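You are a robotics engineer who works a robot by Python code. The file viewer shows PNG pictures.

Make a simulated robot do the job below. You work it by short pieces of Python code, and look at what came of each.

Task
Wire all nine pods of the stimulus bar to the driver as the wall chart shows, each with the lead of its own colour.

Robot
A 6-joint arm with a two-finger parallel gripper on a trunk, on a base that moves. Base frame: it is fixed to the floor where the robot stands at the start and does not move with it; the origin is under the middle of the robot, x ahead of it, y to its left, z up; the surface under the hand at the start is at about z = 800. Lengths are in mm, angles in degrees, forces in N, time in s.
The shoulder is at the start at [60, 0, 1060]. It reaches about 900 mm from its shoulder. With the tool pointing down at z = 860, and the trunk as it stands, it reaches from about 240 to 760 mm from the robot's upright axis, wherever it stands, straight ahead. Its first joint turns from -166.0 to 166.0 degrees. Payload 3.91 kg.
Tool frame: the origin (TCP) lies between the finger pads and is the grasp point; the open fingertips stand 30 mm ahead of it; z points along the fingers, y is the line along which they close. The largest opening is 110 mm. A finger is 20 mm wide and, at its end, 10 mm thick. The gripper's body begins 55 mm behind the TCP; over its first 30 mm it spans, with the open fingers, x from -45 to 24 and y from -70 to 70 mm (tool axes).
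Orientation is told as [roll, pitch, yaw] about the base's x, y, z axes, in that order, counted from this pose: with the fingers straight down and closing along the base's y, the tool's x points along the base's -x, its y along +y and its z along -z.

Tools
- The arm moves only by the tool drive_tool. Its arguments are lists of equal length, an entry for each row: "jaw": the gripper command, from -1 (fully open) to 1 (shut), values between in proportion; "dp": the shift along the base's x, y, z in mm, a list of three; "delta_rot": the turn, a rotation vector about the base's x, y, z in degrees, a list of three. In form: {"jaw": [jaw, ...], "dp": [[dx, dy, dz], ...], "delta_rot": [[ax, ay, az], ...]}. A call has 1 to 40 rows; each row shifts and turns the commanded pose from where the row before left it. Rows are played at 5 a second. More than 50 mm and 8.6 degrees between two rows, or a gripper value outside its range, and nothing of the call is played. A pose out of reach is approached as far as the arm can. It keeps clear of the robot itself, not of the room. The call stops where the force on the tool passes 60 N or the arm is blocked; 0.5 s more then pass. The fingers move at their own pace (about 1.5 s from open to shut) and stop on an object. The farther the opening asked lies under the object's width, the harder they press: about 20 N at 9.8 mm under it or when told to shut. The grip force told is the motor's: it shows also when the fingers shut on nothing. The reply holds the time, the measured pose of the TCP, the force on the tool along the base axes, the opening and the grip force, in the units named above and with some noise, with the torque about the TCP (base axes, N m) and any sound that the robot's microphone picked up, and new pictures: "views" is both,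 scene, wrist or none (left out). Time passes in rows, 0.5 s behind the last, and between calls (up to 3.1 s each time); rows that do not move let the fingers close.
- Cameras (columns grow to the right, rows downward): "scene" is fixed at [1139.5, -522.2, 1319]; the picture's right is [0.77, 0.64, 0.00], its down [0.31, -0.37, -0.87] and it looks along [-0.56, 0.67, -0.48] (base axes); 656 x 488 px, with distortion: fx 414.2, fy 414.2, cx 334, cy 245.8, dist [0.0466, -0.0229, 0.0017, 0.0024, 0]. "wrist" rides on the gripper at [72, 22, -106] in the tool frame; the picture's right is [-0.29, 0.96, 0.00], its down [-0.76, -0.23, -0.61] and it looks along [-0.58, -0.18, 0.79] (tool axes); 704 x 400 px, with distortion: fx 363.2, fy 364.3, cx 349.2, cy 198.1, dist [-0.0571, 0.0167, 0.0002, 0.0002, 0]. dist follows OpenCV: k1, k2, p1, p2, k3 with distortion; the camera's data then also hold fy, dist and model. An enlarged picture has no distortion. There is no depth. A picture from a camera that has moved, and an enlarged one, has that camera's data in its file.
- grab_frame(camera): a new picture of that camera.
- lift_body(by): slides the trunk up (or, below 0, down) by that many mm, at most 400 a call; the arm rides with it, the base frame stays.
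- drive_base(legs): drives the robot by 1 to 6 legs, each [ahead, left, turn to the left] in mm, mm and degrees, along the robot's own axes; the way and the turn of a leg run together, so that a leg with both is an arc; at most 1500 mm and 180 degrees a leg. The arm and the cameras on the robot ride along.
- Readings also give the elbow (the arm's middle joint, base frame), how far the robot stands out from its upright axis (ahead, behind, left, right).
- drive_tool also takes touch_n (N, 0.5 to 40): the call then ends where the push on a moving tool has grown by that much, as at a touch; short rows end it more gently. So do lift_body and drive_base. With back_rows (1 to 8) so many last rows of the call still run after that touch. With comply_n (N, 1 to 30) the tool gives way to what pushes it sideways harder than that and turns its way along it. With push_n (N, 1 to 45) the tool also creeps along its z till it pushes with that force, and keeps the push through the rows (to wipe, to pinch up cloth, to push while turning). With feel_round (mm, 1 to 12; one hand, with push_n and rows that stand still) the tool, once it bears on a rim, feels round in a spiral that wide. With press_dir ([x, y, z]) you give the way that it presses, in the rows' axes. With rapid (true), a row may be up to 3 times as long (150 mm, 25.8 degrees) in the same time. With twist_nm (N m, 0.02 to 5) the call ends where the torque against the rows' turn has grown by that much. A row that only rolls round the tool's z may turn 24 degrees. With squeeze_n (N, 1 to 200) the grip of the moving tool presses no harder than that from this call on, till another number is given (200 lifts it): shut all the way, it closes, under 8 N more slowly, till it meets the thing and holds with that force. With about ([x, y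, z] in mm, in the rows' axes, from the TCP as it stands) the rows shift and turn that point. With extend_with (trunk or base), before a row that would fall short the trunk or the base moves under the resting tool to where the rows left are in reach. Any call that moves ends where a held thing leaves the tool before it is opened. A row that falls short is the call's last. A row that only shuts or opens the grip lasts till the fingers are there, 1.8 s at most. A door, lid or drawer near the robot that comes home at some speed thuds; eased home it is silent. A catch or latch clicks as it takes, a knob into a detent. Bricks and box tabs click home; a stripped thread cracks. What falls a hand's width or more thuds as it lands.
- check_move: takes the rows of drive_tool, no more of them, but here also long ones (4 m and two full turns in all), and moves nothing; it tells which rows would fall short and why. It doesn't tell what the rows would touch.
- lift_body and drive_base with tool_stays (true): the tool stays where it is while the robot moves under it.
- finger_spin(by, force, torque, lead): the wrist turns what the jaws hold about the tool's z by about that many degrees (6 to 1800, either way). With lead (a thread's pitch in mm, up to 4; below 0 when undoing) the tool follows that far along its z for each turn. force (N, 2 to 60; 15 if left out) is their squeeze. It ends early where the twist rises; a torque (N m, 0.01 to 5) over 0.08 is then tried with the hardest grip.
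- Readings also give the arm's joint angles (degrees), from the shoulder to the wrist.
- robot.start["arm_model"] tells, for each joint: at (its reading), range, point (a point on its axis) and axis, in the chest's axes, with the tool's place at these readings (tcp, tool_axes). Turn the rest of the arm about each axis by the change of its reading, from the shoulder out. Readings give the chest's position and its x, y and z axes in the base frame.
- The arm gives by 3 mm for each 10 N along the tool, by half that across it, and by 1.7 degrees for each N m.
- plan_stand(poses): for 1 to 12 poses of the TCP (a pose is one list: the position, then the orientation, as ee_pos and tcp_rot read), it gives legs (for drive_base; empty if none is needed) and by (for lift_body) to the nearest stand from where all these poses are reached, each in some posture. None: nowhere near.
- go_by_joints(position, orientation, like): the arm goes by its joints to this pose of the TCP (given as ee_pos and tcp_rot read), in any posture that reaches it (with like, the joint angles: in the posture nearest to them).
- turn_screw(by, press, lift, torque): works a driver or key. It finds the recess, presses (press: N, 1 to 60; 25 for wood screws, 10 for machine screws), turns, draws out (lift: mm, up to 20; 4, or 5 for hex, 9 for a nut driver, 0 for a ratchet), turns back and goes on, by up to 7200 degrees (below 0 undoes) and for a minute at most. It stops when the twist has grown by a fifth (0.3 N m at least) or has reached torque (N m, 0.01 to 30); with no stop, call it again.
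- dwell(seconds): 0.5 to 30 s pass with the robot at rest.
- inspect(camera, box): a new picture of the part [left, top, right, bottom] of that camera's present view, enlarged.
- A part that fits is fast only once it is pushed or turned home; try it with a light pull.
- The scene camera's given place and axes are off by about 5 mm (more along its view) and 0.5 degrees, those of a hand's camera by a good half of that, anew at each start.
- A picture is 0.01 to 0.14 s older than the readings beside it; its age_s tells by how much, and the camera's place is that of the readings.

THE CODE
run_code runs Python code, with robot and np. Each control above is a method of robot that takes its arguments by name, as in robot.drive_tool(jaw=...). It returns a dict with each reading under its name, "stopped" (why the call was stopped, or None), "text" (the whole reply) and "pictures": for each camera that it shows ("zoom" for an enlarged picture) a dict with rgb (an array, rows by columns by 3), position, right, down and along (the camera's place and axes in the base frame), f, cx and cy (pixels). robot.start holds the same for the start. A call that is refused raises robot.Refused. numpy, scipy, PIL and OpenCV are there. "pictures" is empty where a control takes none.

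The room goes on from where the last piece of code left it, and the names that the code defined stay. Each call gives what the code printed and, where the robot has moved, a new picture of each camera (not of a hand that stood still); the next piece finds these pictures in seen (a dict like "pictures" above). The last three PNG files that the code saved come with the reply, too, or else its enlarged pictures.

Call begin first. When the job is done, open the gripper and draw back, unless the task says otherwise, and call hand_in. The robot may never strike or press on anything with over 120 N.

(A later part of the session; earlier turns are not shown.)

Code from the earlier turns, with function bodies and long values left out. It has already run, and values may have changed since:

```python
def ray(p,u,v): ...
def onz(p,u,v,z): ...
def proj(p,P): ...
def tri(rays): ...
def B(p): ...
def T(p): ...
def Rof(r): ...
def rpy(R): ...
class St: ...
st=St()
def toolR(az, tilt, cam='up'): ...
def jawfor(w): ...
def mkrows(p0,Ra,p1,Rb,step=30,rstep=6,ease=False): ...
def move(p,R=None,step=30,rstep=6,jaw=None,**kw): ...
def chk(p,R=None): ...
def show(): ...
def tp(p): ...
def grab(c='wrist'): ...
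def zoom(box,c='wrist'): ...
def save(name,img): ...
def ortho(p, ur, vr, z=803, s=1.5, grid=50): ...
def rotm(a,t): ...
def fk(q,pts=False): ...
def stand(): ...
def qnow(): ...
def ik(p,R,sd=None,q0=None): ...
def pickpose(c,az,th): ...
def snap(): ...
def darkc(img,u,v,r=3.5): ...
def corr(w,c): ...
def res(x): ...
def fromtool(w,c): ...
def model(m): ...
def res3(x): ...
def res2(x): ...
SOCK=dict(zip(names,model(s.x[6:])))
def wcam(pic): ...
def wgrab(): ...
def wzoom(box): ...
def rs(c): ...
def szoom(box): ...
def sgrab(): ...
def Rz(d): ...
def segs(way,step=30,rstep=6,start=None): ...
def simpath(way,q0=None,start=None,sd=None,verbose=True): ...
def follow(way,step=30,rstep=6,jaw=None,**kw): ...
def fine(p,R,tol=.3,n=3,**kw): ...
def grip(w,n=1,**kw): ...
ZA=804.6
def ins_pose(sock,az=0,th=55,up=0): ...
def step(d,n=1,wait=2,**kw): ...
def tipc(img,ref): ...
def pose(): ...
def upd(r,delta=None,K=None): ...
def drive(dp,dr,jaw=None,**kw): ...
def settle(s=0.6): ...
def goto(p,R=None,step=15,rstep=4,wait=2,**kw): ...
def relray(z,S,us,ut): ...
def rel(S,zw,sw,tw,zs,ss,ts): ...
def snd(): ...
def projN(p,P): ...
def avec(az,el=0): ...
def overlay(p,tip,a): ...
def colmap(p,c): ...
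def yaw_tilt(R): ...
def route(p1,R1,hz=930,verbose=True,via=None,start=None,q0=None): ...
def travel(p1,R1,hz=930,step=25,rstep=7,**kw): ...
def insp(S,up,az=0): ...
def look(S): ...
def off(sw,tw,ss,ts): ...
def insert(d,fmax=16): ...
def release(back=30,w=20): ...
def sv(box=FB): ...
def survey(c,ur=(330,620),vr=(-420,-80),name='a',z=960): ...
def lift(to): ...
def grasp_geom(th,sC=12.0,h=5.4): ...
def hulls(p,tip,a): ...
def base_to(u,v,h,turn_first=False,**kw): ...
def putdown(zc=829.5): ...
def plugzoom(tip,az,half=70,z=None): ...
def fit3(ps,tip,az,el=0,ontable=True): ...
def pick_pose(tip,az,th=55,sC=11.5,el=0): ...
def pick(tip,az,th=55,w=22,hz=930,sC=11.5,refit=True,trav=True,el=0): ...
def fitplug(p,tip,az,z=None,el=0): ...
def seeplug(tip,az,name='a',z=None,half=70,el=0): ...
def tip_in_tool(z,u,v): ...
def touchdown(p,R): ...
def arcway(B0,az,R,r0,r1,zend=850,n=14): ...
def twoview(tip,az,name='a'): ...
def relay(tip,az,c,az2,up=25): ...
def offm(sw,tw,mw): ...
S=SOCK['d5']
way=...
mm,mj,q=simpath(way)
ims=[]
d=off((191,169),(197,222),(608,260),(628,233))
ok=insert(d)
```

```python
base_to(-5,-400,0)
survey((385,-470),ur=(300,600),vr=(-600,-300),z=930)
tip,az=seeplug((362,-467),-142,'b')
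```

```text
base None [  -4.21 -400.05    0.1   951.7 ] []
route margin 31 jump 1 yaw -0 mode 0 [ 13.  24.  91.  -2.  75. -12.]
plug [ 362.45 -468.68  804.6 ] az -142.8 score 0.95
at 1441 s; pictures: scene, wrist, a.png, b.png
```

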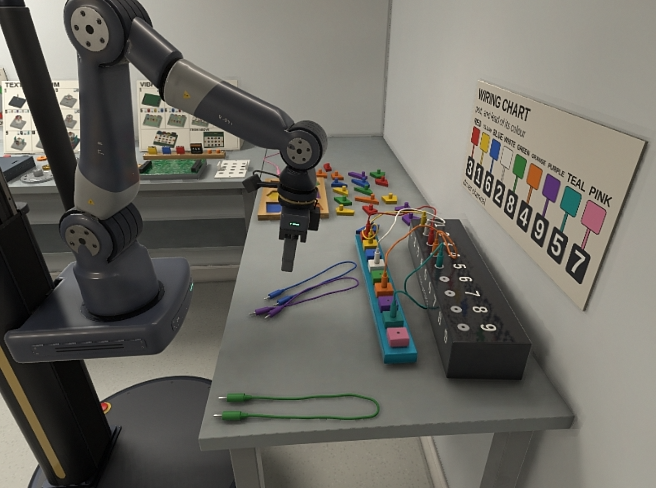

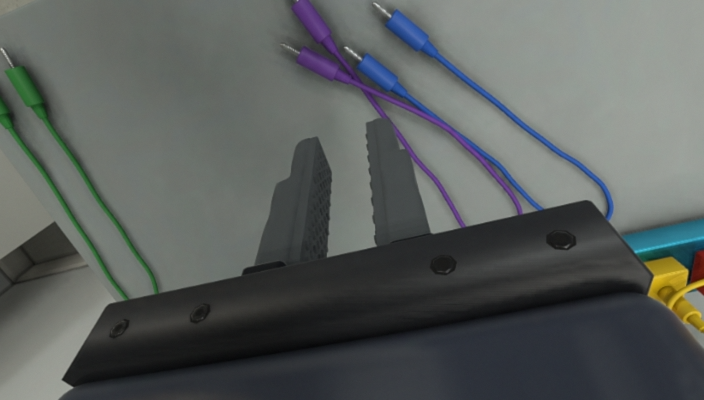

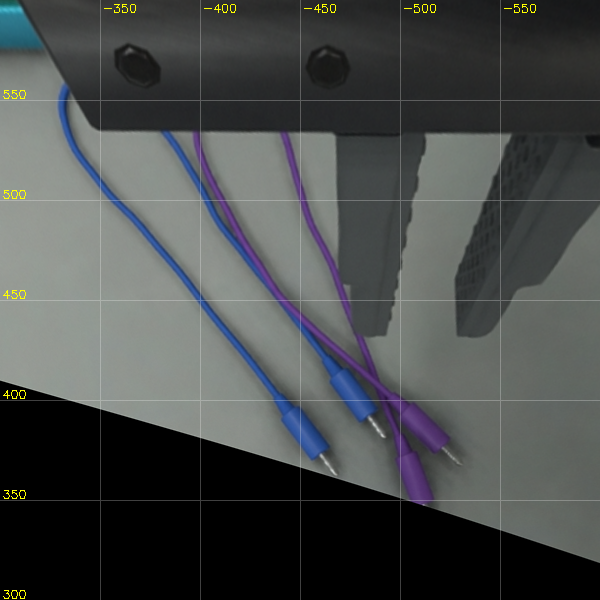

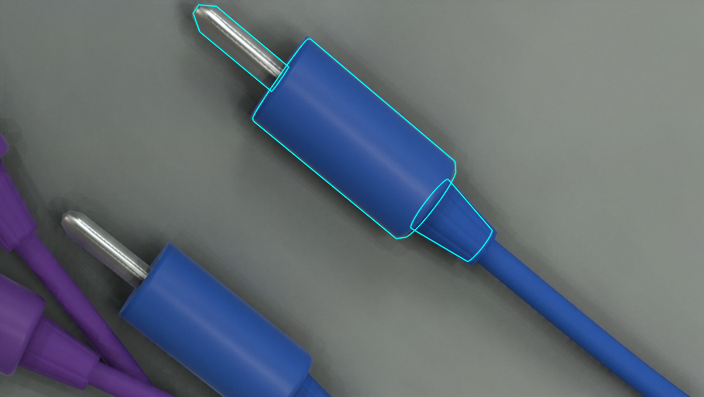

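```python
pick(tip,az,th=54,sC=11.3,hz=920)
```

```text
route margin 9 jump 2 yaw 37 mode 0 [ -7.  46.  83. -24. 100. -23.]
plug [ 362.17 -468.26  804.6 ] az -143.6 score 0.84
touch dz 1.1 [-0.54  0.21  1.26] open 10.9 20.3
t 1454.4 p [ 401.95 -439.09  855.35] z [-0.65 -0.47 -0.59] x [-0.48 -0.35  0.81] F [-0.29  0.71 -0.3 ] open 10.9 gf 20.2 q [-7.1, 47.6, 0.0, 83.2, -23.4, 98.4, -22.1]
at 1454 s; pictures: scene, wrist, a.png, b.png
```

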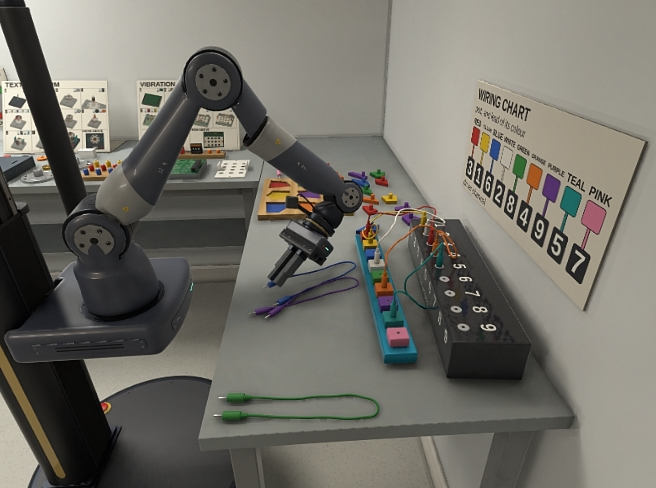

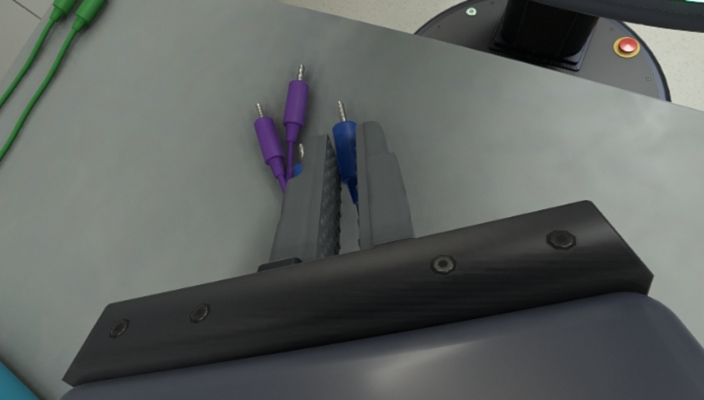

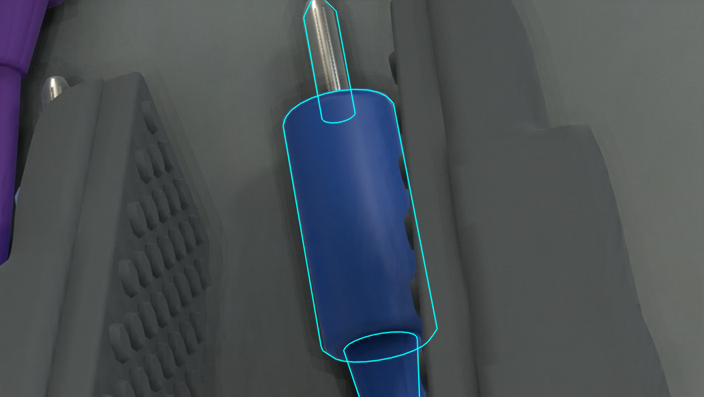

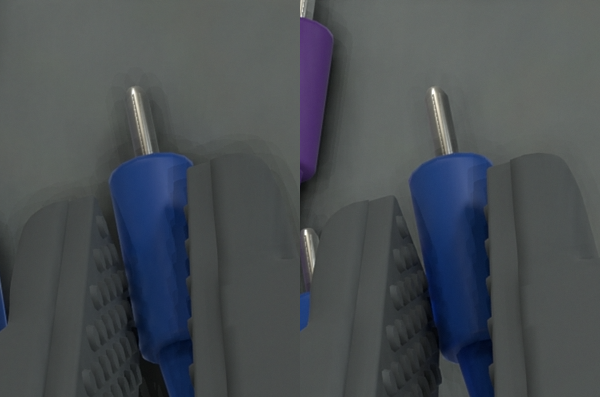

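```python
TT=tip_in_tool(st.Zg,284,87);print(TT)
S=SOCK['p3'];pi_,Ri=insp(S,6)
FB=[225,190,425,390];ims=[]
travel((410,-400,1000),Ri,hz=900,step=15,rstep=6);ims.append(sv(FB))
for P in [(420,-340,1120),(410,-300,1190),(400,-280,1245)]:
    goto(P,Ri,step=7);ims.append(sv(FB));show()
save('a',np.hstack(ims))
```

```text
[13.19 -0.53 51.72]
route margin 11 jump 3 yaw -36 mode 0 [  0.  -6. 117.  -0.  34.   0.]
t 1466.3 p [ 419.49 -338.81 1120.61] z [ 0.58  0.   -0.81] x [-0.81 -0.   -0.58] F [-0.03 -0.25 -0.16] open 10.9 gf 19.9 q [-14.0, -8.6, 0.0, 96.8, -9.6, 57.1, 16.7]
t 1469.9 p [ 409.13 -300.28 1191.15] z [ 0.59  0.   -0.81] x [-0.81 -0.   -0.59] F [0.23 0.31 0.03] open 10.9 gf 20.0 q [-23.2, -7.8, 0.0, 84.3, -14.3, 70.3, 24.0]
t 1472.8 p [ 399.83 -279.91 1245.06] z [ 0.59  0.   -0.81] x [-0.81 -0.   -0.59] F [-0.32  0.09 -0.23] open 10.9 gf 20.1 q [-28.2, -5.9, 0.0, 73.5, -16.5, 80.1, 26.3]
at 1474 s; pictures: scene, wrist, a.png
```

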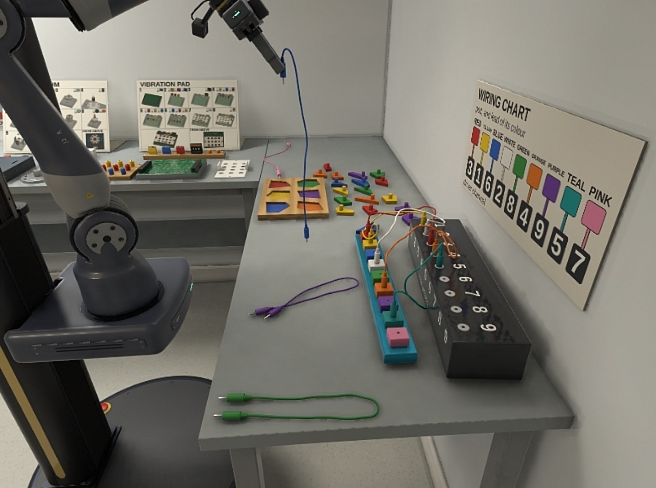

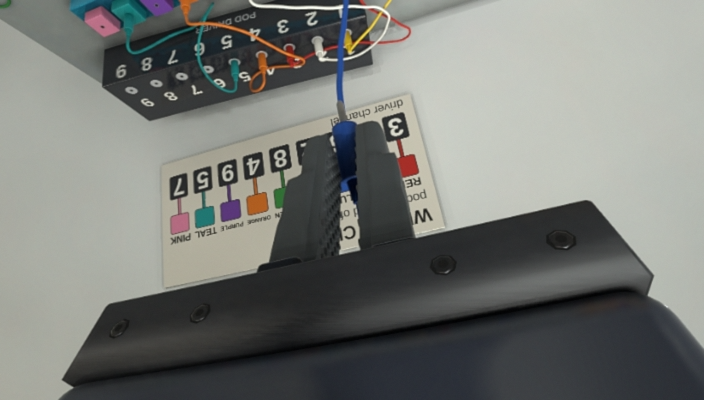

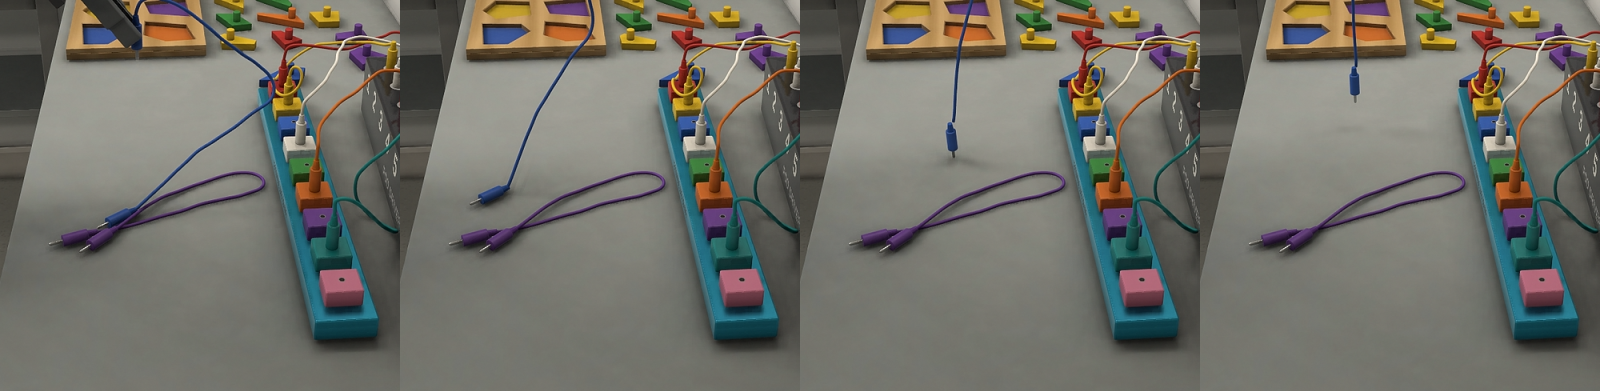

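```python
way=[((355,-175,1235),Ri),((355,-178,1192),Ri),((375,-260,1170),Ri),((420,-370,1100),Ri),((480,-410,1010),Ri),(pi_+[-30,-5,60],Ri)]
mm,mj,q=simpath(way);ims=[]
if mm>3:
    goto(*way[0],step=5);settle(3);follow(way[1:3],step=7);ims.append(sv([250,170,430,350]));follow(way[3:5],step=10);ims.append(sv([250,170,430,350]))
    goto(*way[5],step=10);ims.append(sv([250,170,430,350]));show();save('a',np.hstack(ims))
```

```text
margin 29 maxjump 4 min|q6| 27 end [-6. 20. 97. -8. 27. 12.]
t 1498.2 p [ 557.11 -358.69  957.04] z [ 0.59  0.   -0.81] x [-0.81  0.   -0.59] F [ 0.17  0.4  -0.41] open 10.9 gf 20.3 q [-6.2, 20.2, 0.0, 96.9, -7.8, 27.1, 12.1]
at 1498 s; pictures: scene, wrist, a.png
```

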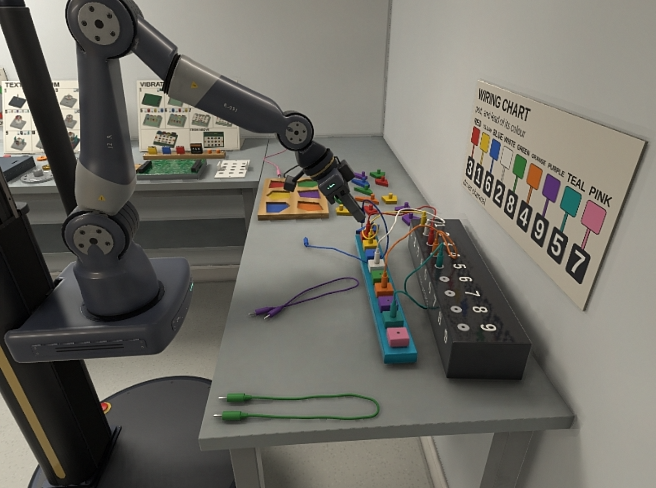

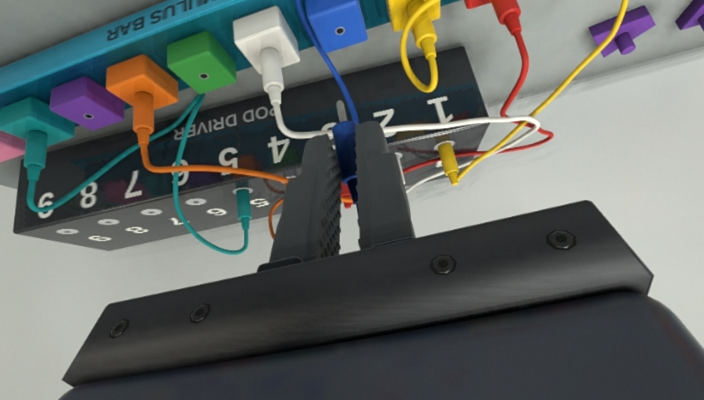

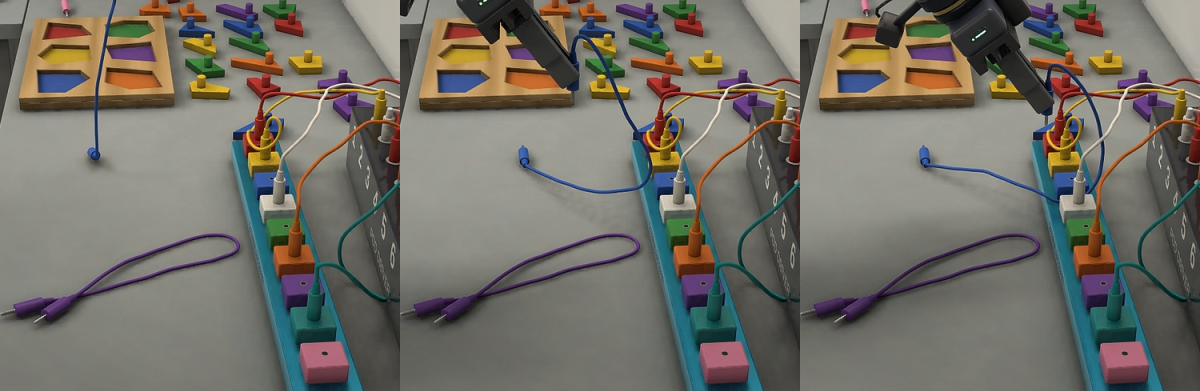

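```python
goto(pi_+[-12,0,20],Ri,step=7,wait=0,touch_n=3);goto(pi_,Ri,step=4,touch_n=3);show()
save('a',szoom([290,190,450,320])['rgb']);look(S)
```

```text
t 1502.3 p [ 586.7  -354.24  896.15] z [ 0.59  0.   -0.81] x [-0.81  0.   -0.59] F [-0.16  0.02 -0.04] open 10.9 gf 19.6 q [-6.4, 30.2, 0.0, 95.2, -11.5, 19.1, 16.1]
wrist sock [172.98 157.66] tip [187.84 226.76] scene sock [613.29 262.18] tip [614.87 206.46]
at 1502 s; pictures: scene, wrist, a.png, b.png
```

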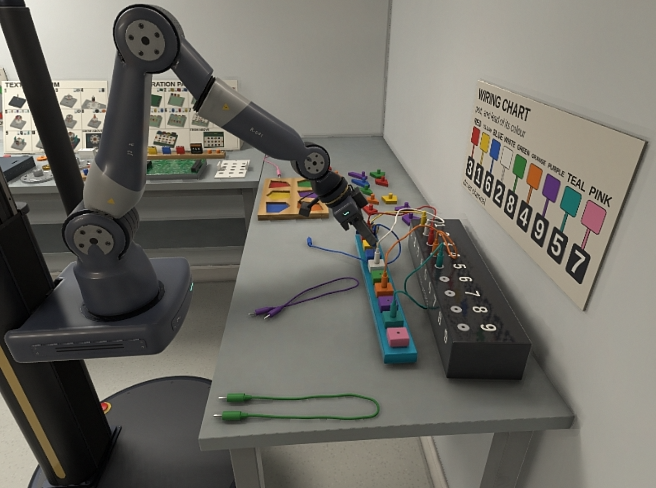

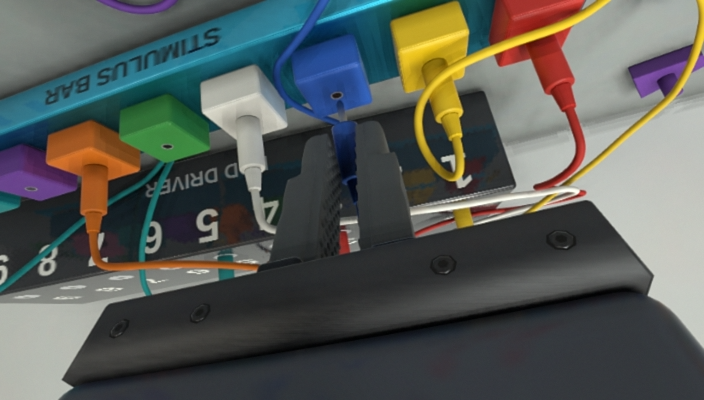

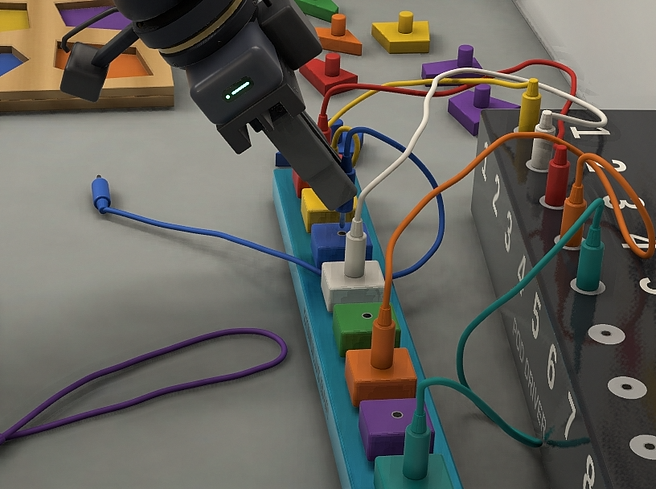

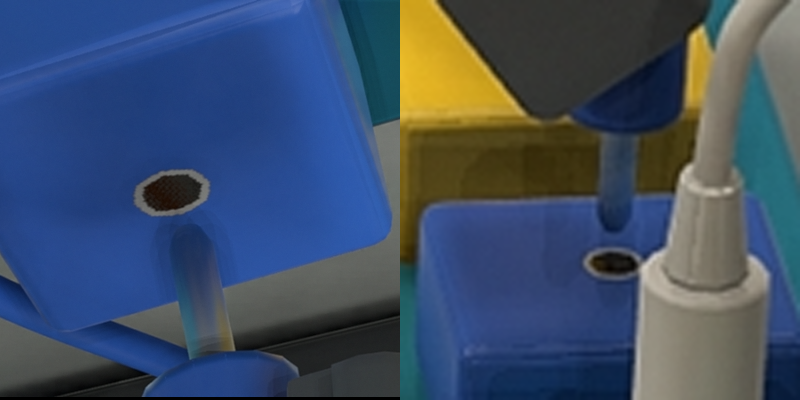

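```python
d=off((172,192),(187,224),(613,263),(615,232))
ok=insert(d)
if ok:
    release(back=30);show();goto(pose()[0]+[-20,0,40],toolR(0,25,'down'),step=8,wait=0);survey((450,-210),ur=(330,640),vr=(-420,-80),z=960)
    save('b',szoom([280,190,470,340])['rgb'])
```

```text
offset [0.14 0.66 3.01] miss 0.06
1.2:-0,0,-0.3 | 2.6:-0,0,-0.2 | 4.0:-1,0,0.7 | 5.7:-2,-1,1.6 | 7.0:-2,0,2.8 | 8.0:-2,1,3.0 | 9.0:-2,1,2.6 | 10.3:-0,1,3.7 | 11.1:-2,1,5.9 | 11.9:-0,0,7.9 | 12.7:-2,1,8.8 | 14.1:-2,-1,7.9 | 15.2:-2,0,7.7*['heard: snap'] | 16.7:-3,-1,10.0 | 17.8:-3,-2,11.9 | 18.5:-3,-2,15.4 | 19.1:-4,0,17.6
snap True
t 1523.7 p [ 552.75 -353.52  894.8 ] z [ 0.59 -0.   -0.81] x [-0.81 -0.   -0.59] F [ 0.42  0.   -0.1 ] open 19.9 gf 0.0 q [-7.0, 26.2, 0.0, 101.8, -14.9, 16.6, 19.9]
route margin 29 jump 4 yaw -0 mode 0 [-20.  33.  71.   3.  86.  19.]
at 1530 s; pictures: scene, wrist, a.png, b.png
```

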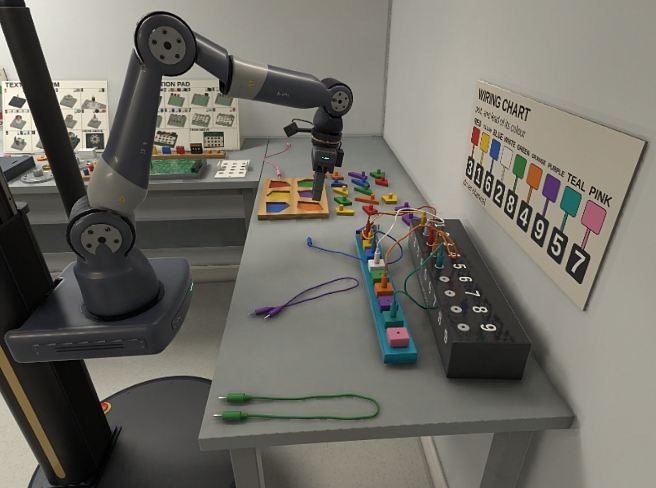

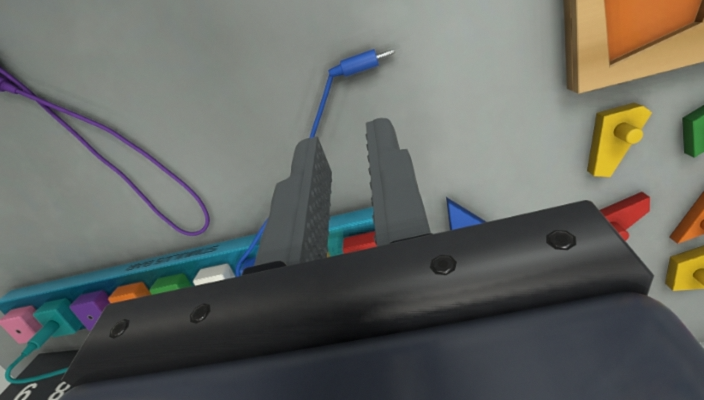

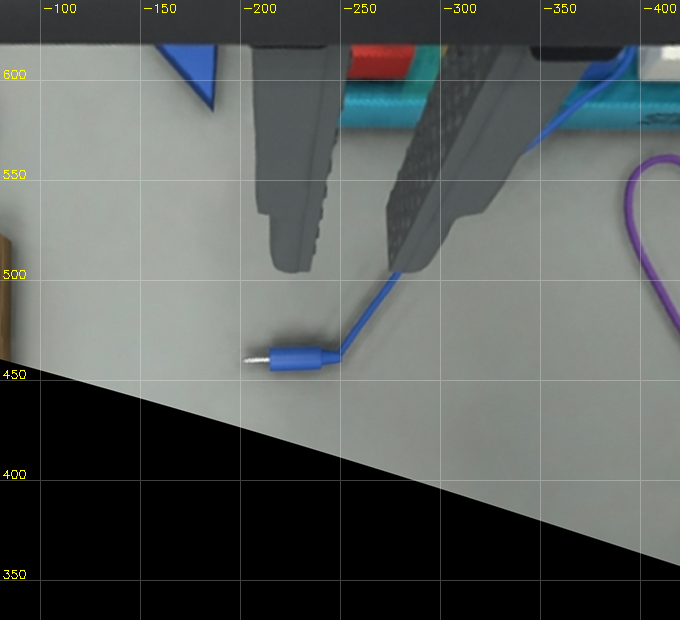

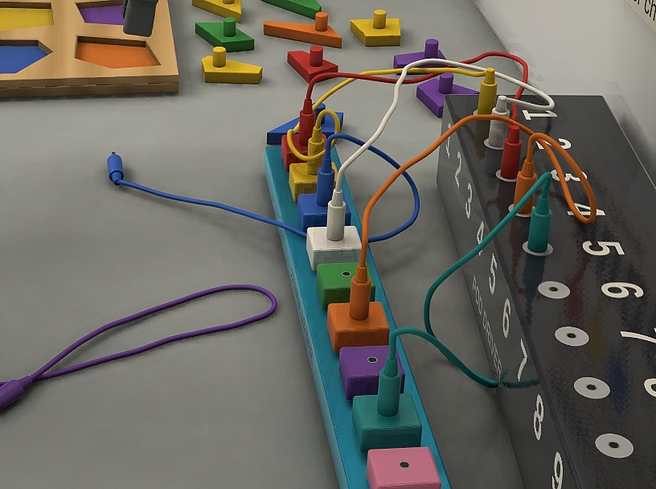

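```python
tip,az=seeplug((460,-201),92,None)
pick(tip,az,th=55,hz=940)
```

```text
plug [ 459.89 -200.66  804.6 ] az 92.2 score 0.97
route margin 22 jump 2 yaw -88 mode 0 [ 2. 39. 98. 62. 68. 47.]
plug [ 460.1  -199.64  804.6 ] az 91.9 score 0.82
touch dz 1.3 [0.46 0.17 2.53] open 10.9 19.8
t 1547.0 p [ 461.89 -248.29  855.28] z [-0.02  0.82 -0.58] x [-0.02  0.58  0.82] F [-0.14 -0.43 -0.6 ] open 10.8 gf 19.8 q [2.1, 40.7, 0.0, 98.4, 62.9, 66.2, 45.2]
at 1547 s; pictures: scene, wrist, a.png, b.png
```

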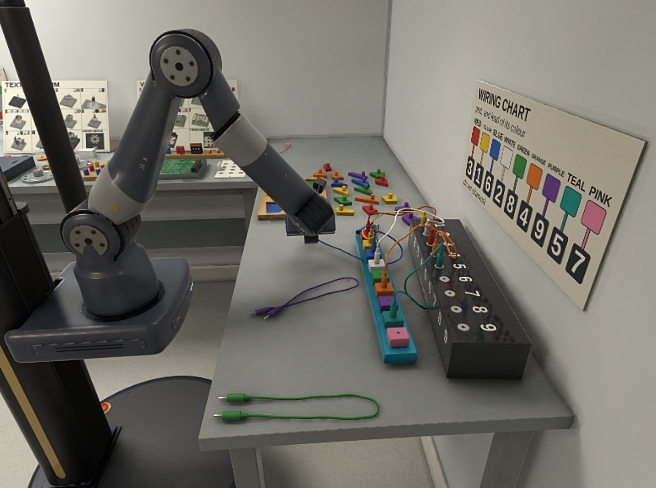

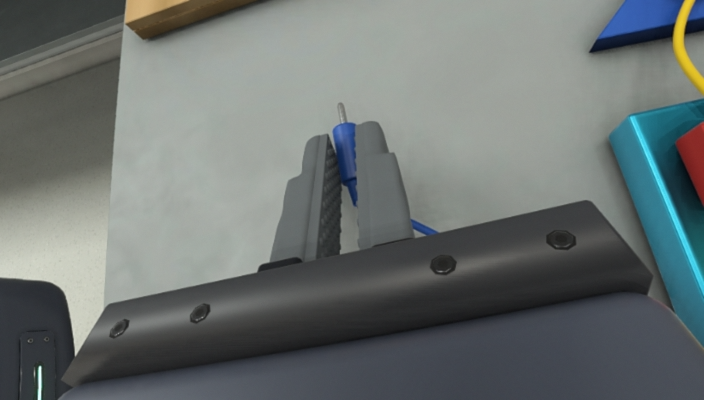

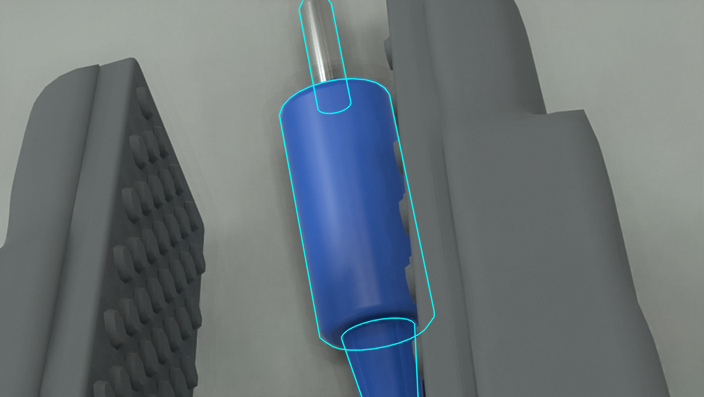

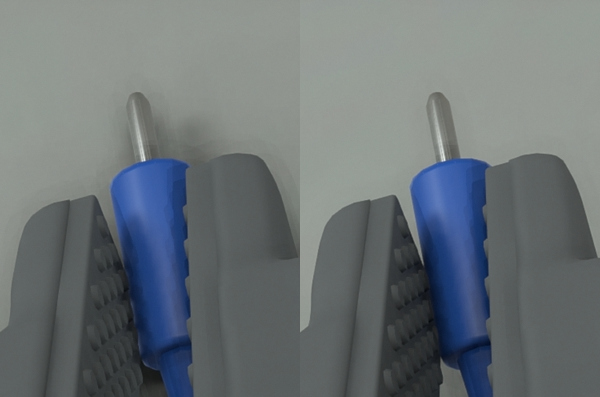

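```python
TT=tip_in_tool(st.Zg,285,94);print(TT)
S=SOCK['d6'];pi_,Ri=insp(S,6)
FB=[300,120,540,360];ims=[]
travel((500,-330,1010),Ri,hz=930,step=12,rstep=6);ims.append(sv(FB))
way=[((540,-400,1120),Ri),((630,-470,1140),Ri),((690,-520,1070),Ri)]
mm,mj,q=simpath(way)
for w in way:
    goto(*w,step=8,touch_n=3);ims.append(sv(FB));show()
    if st.r['stopped']:break
save('a',np.hstack(ims))
```

```text
[12.3  -0.67 51.39]
route margin 32 jump 3 yaw 88 mode 0 [-12.   9. 100. -12.  37.  19.]
margin 50 maxjump 4 min|q6| 40 end [ 13.  37.  52.   9.  57. -15.]
t 1560.2 p [ 539.92 -399.8  1120.  ] z [ 0.58  0.01 -0.82] x [-0.82 -0.   -0.58] F [-0.03  0.42 -0.11] open 10.8 gf 20.0 q [0.2, 9.5, 0.0, 80.2, 0.5, 55.1, -0.4]
t 1565.9 p [ 630.47 -470.31 1139.62] z [ 0.57 -0.01 -0.82] x [-0.82 -0.   -0.57] F [ 0.19 -0.1  -0.21] open 10.8 gf 20.4 q [8.6, 24.9, 0.0, 57.8, 5.0, 62.6, -9.3]
t 1570.7 p [ 690.72 -519.57 1067.91] z [ 0.57  0.   -0.82] x [-0.82 -0.   -0.57] F [ 0.17  0.43 -0.2 ] open 10.8 gf 19.8 q [12.9, 37.0, 0.0, 52.0, 8.8, 57.1, -15.5]
at 1571 s; pictures: scene, wrist, a.png
```

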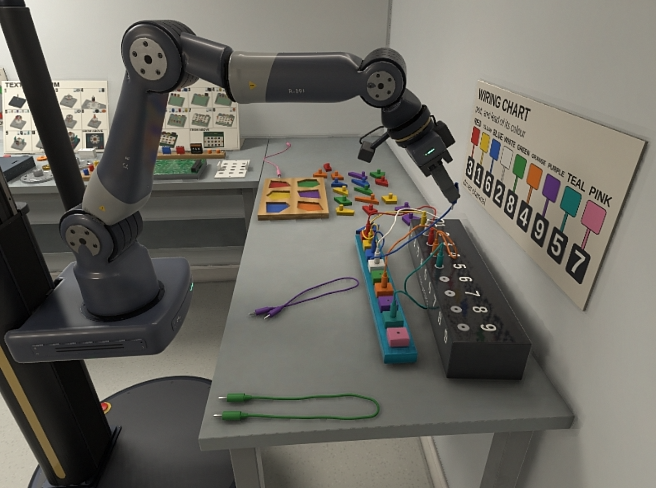

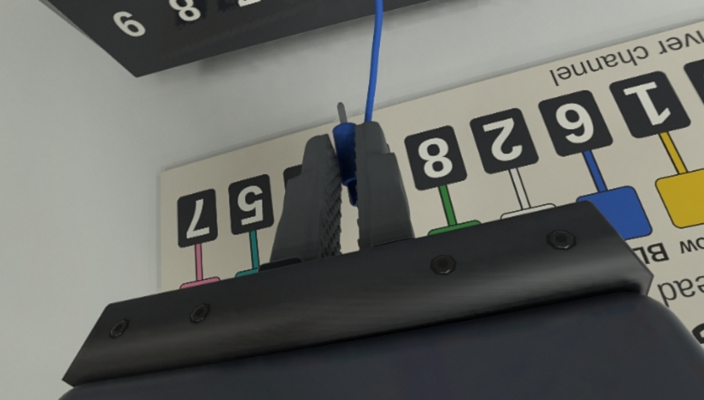

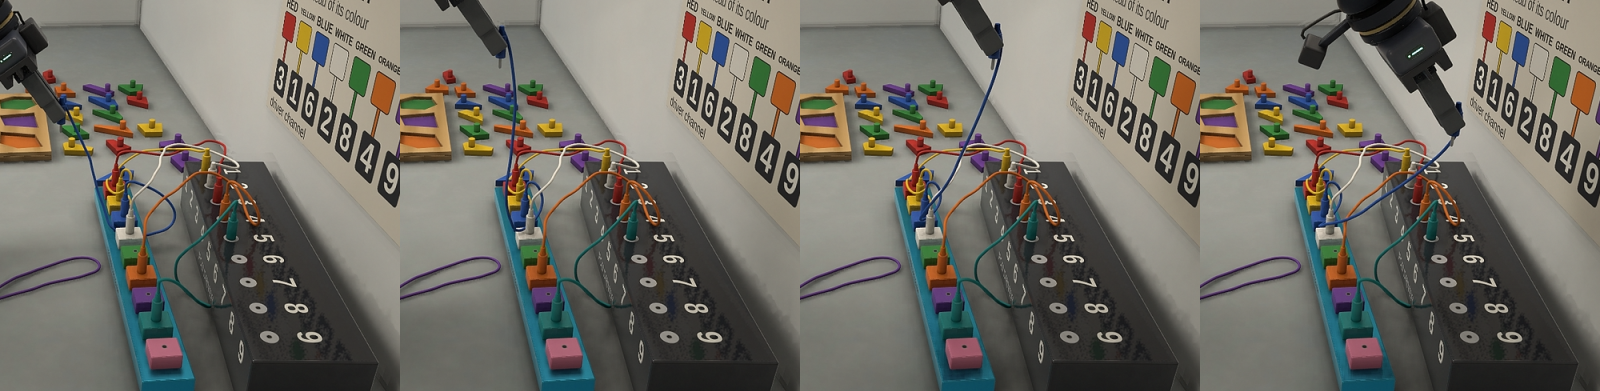

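```python
save('a',szoom([345,205,455,287])['rgb'])
```

```text
at 1571 s; pictures: a.png
```

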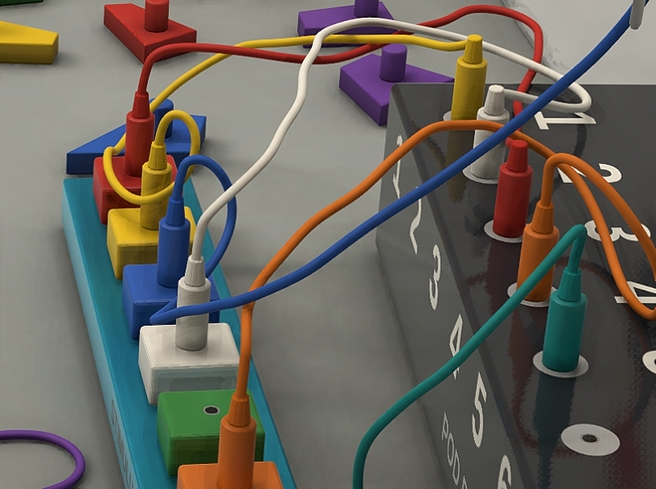

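```python
FB=[335,190,515,350];ims=[]
for P in [pi_+[10,0,60],pi_+[0,0,20]]:
    goto(P,Ri,step=8,touch_n=3);ims.append(szoom(FB)['rgb']);show()
save('a',np.hstack(ims))
```

```text
t 1574.8 p [ 701.94 -529.37  993.2 ] z [ 0.57  0.   -0.82] x [-0.82 -0.   -0.57] F [-0.31 -0.19 -0.14] open 10.8 gf 20.0 q [13.7, 41.2, 0.0, 57.8, 10.6, 47.3, -18.6]
t 1577.0 p [ 691.57 -529.04  953.52] z [ 0.57  0.   -0.82] x [-0.82 -0.   -0.57] F [ 0.23 -0.37 -0.28] open 10.8 gf 19.9 q [13.8, 41.5, 0.0, 64.3, 12.2, 40.6, -20.7]
at 1577 s; pictures: scene, wrist, a.png
```

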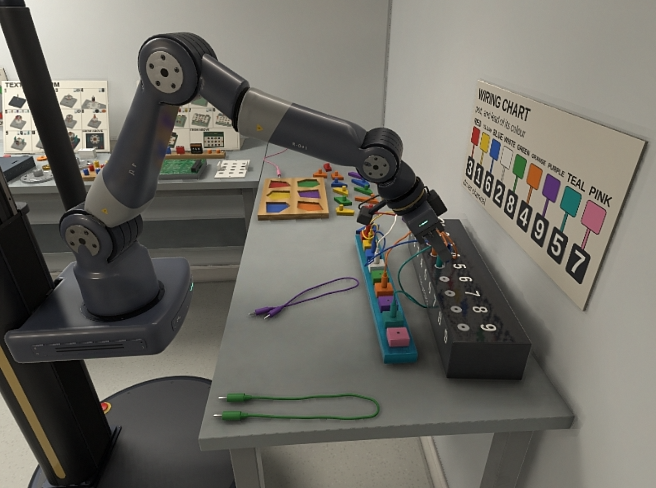

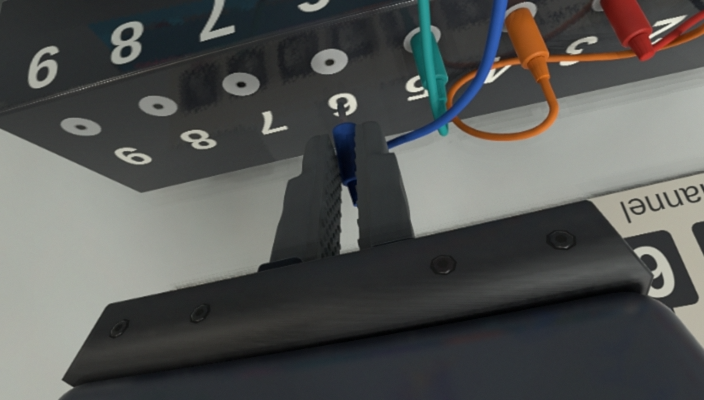

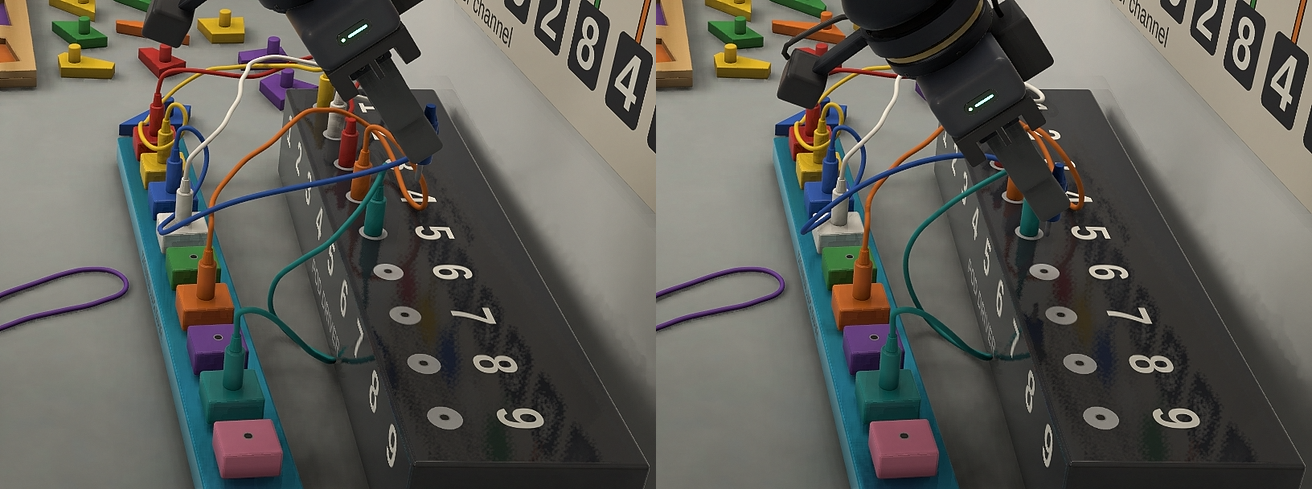

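```python
goto(pi_,Ri,step=4,touch_n=3);show();look(S)
```

```text
t 1578.9 p [ 692.23 -529.32  933.58] z [ 0.57  0.   -0.82] x [-0.82 -0.   -0.57] F [ 0.21 -0.3  -0.11] open 10.8 gf 20.6 q [14.0, 43.1, 0.0, 65.4, 13.0, 38.1, -21.9]
wrist sock [170.9  169.39] tip [189.73 239.98] scene sock [608.39 255.82] tip [619.01 187.54]
at 1579 s; pictures: scene, wrist, b.png
```

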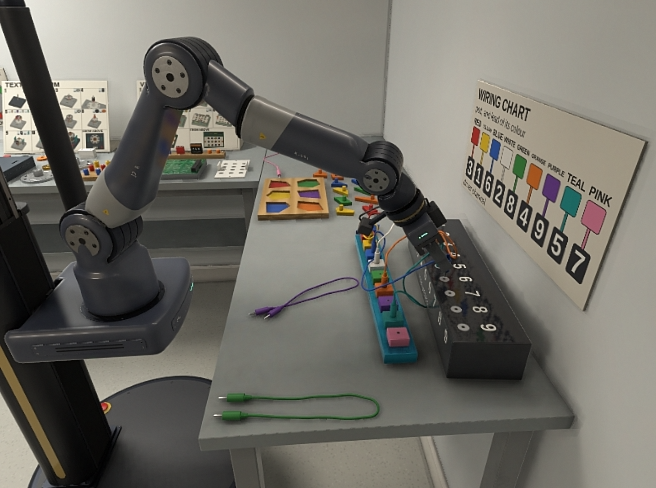

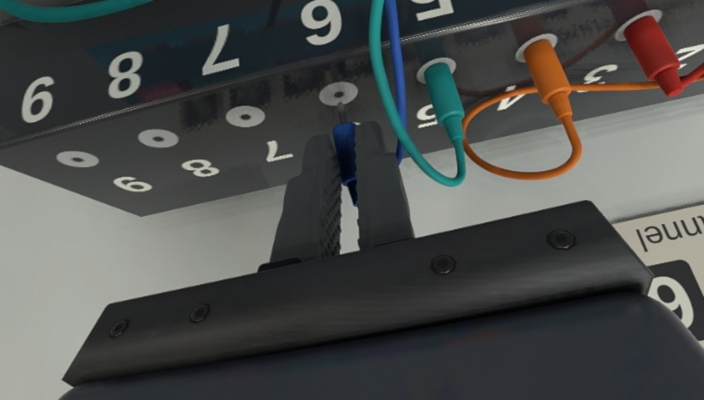

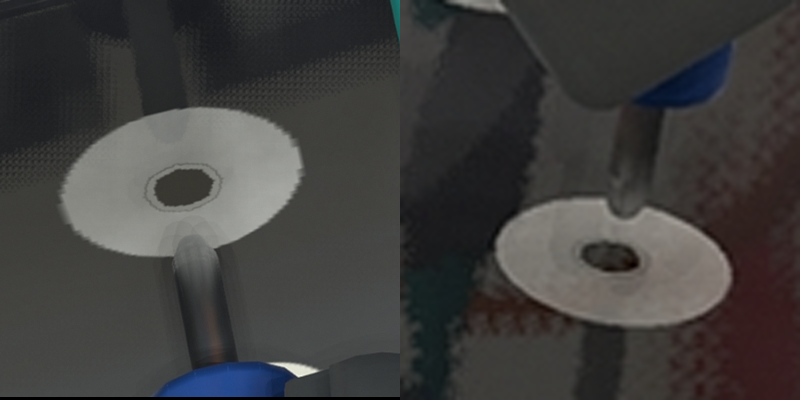

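```python
d=off((183,187),(190,236),(609,256),(625,217))
ok=insert(d)
if ok:
    release(back=35);goto(pose()[0]+[-10,0,70],step=10);show()
    travel((575,-470,1010),toolR(0,-5,'down'),hz=1020);settle()
    save('b',szoom([335,210,485,350])['rgb']);save('a',wzoom([170,0,560,220])['rgb'])
```

```text
offset [ 0.7  -0.29  3.85] miss 0.03
0.6:-0,0,-0.2 | 2.0:0,-0,1.0 | 3.6:2,-1,2.6 | 4.8:3,-1,2.7 | 6.2:1,-0,3.4 | 7.2:0,-1,3.3 | 8.4:1,-0,3.4 | 9.3:0,-1,5.2 | 10.1:1,-1,6.2 | 11.1:1,-0,8.2 | 11.9:0,-0,8.8 | 12.7:2,-1,9.8 | 14.3:2,-1,7.8*['heard: snap'] | 15.6:3,-0,9.0 | 16.5:2,-0,11.8 | 17.2:-0,0,15.3 | 17.6:-0,0,17.1
snap True
t 1602.0 p [ 645.92 -529.01 1006.52] z [ 0.57 -0.   -0.82] x [-0.82 -0.   -0.57] F [0.09 0.16 0.35] open 20.3 gf 0.1 q [15.1, 32.0, 0.0, 70.2, 12.0, 44.3, -21.0]
route margin 20 jump 2 yaw 0 mode 0 [ 7. 39. 52. -1. 94. -7.]
at 1607 s; pictures: scene, wrist, b.png, a.png
```

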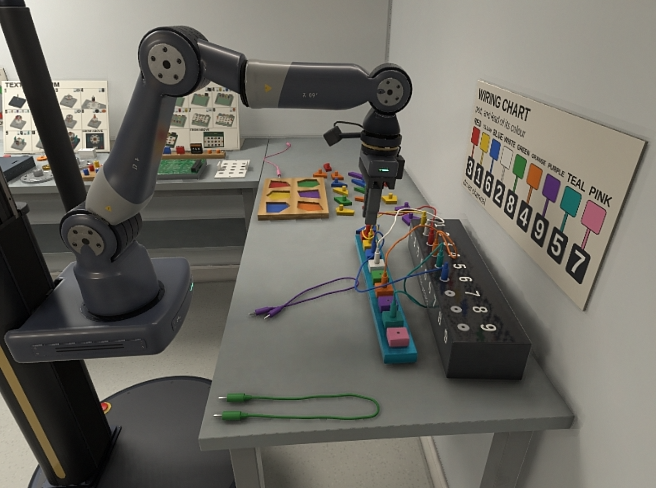

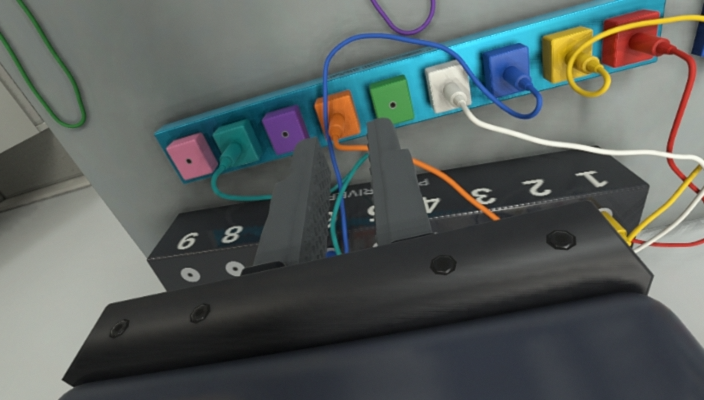

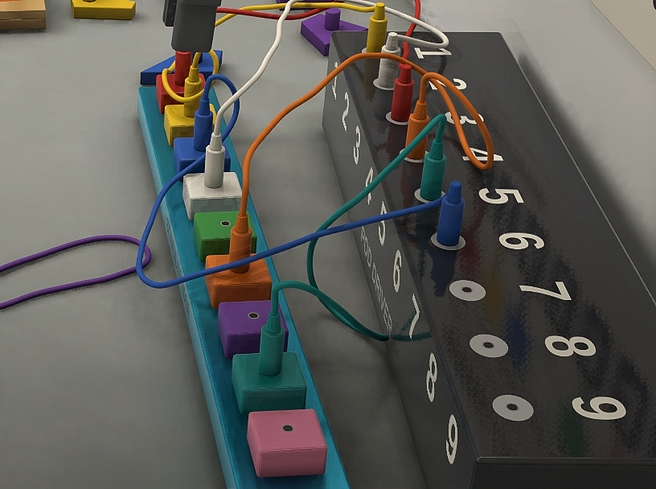

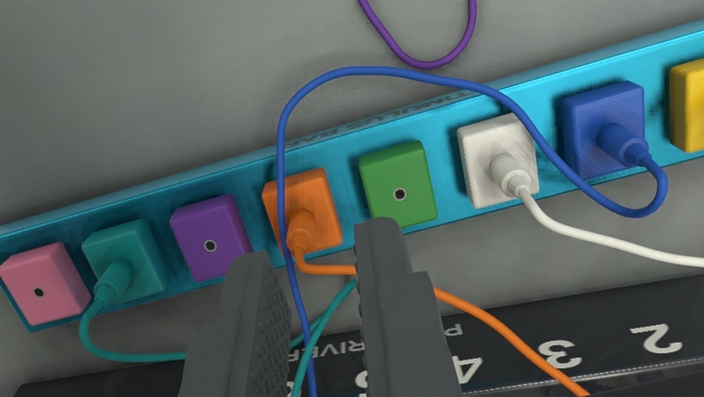

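```python
travel((450,-400,1040),toolR(0,0,'down'),hz=1040)
lift(1130);base_to(40,-60,45)
travel((385,305,930),toolR(20,-5,'down'),hz=1000);settle();show()
W=wgrab(); save('a',ortho(W,(280,520),(200,480),z=ZA,s=2.5))
```

```text
route margin 16 jump 4 yaw -0 mode 0 [-0. 15. 81. -0. 84.  0.]
base None [  39.41  -53.75   44.   1131.3 ] []
route margin 31 jump 2 yaw -24 mode 0 [-1. 47. 90.  3. 48. 23.]
t 1623.2 p [384.65 304.67 929.88] z [-0.09 -0.03 -1.  ] x [-0.94 -0.34  0.09] F [-0.18 -0.17 -0.29] open 20.3 gf 0.2 q [-1.5, 47.0, 0.0, 90.1, 3.0, 47.6, 23.2]
at 1623 s; pictures: scene, wrist, a.png
```

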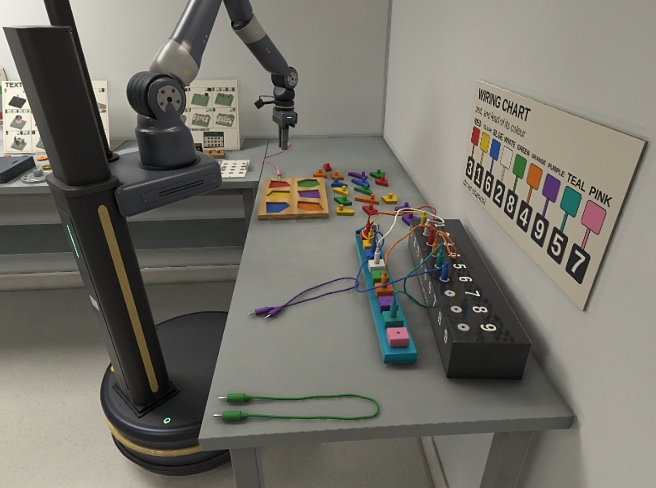

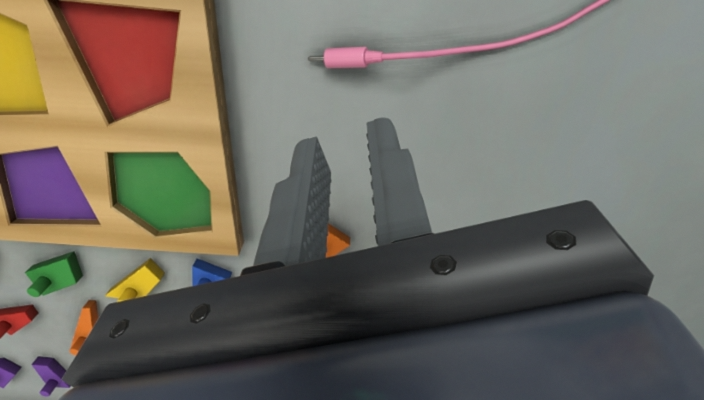

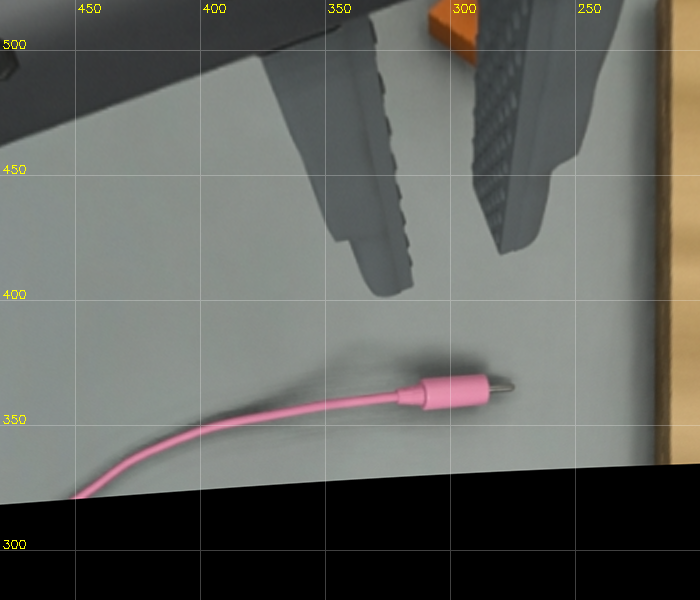

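```python
t,a_,e_=twoview((365,274),-86)
print(ik(*pick_pose(t,a_,55,11.5,e_)))
```

```text
tip [365.73 274.56 801.09] az -81.0 el -19.9 score 0.96
(array([-16.06,  70.26,  72.2 , -23.05,  67.95, -24.48]), np.float64(47.05259041262498))
at 1628 s; pictures: scene, wrist, a.png
```

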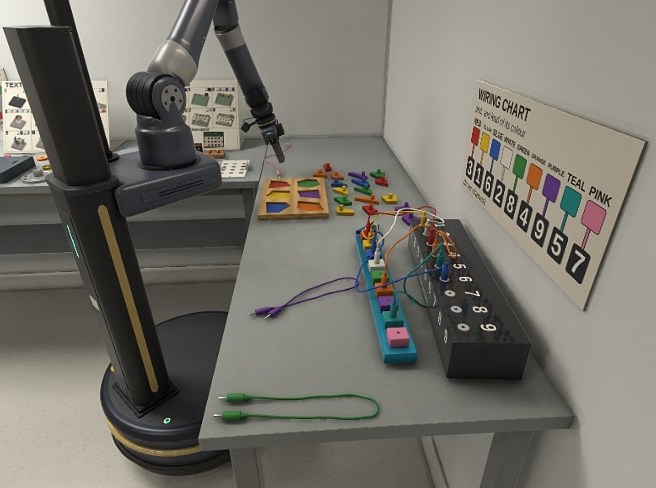

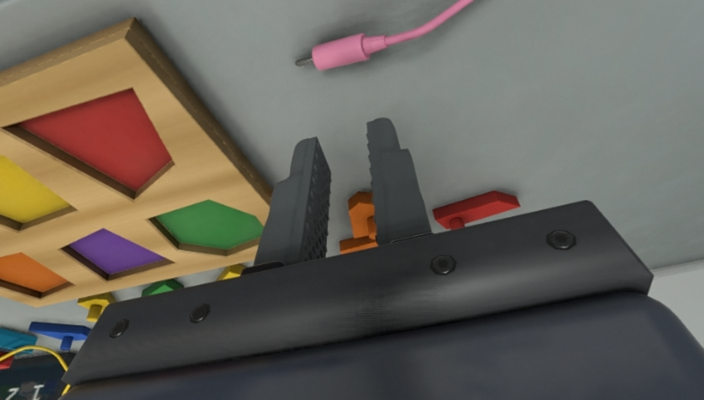

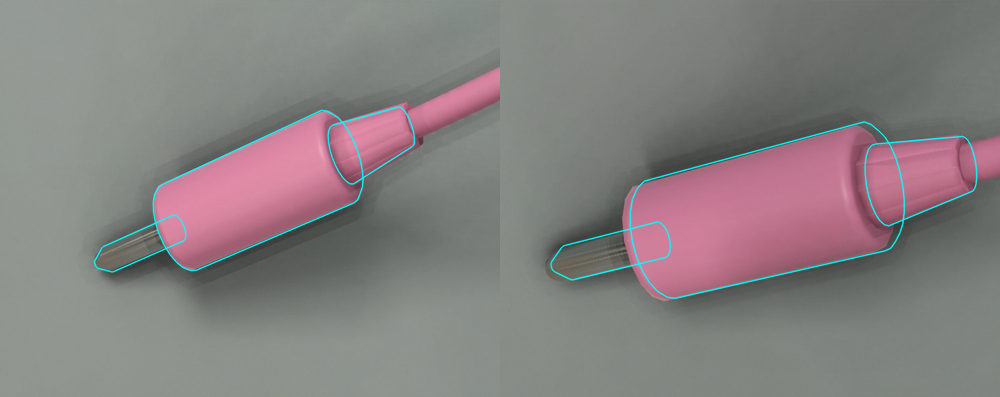

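```python
pick((t[0],t[1],799.6),a_,el=-20.3,hz=910)
```

```text
route margin 41 jump 6 yaw 99 mode 0 [-16.  64.  75. -22.  71. -26.]
plug [366.2  272.89 799.6 ] az -81.1 score 0.97
touch dz 0.4 [-0.16 -0.36  2.2 ] open 11.0 20.0
t 1644.5 p [360.16 313.9  860.15] z [ 0.08 -0.57 -0.82] x [ 0.13 -0.81  0.57] F [-0.35  0.07 -0.6 ] open 10.9 gf 20.1 q [-15.8, 65.8, 0.0, 74.6, -22.6, 69.6, -25.8]
at 1645 s; pictures: scene, wrist, a.png, b.png
```

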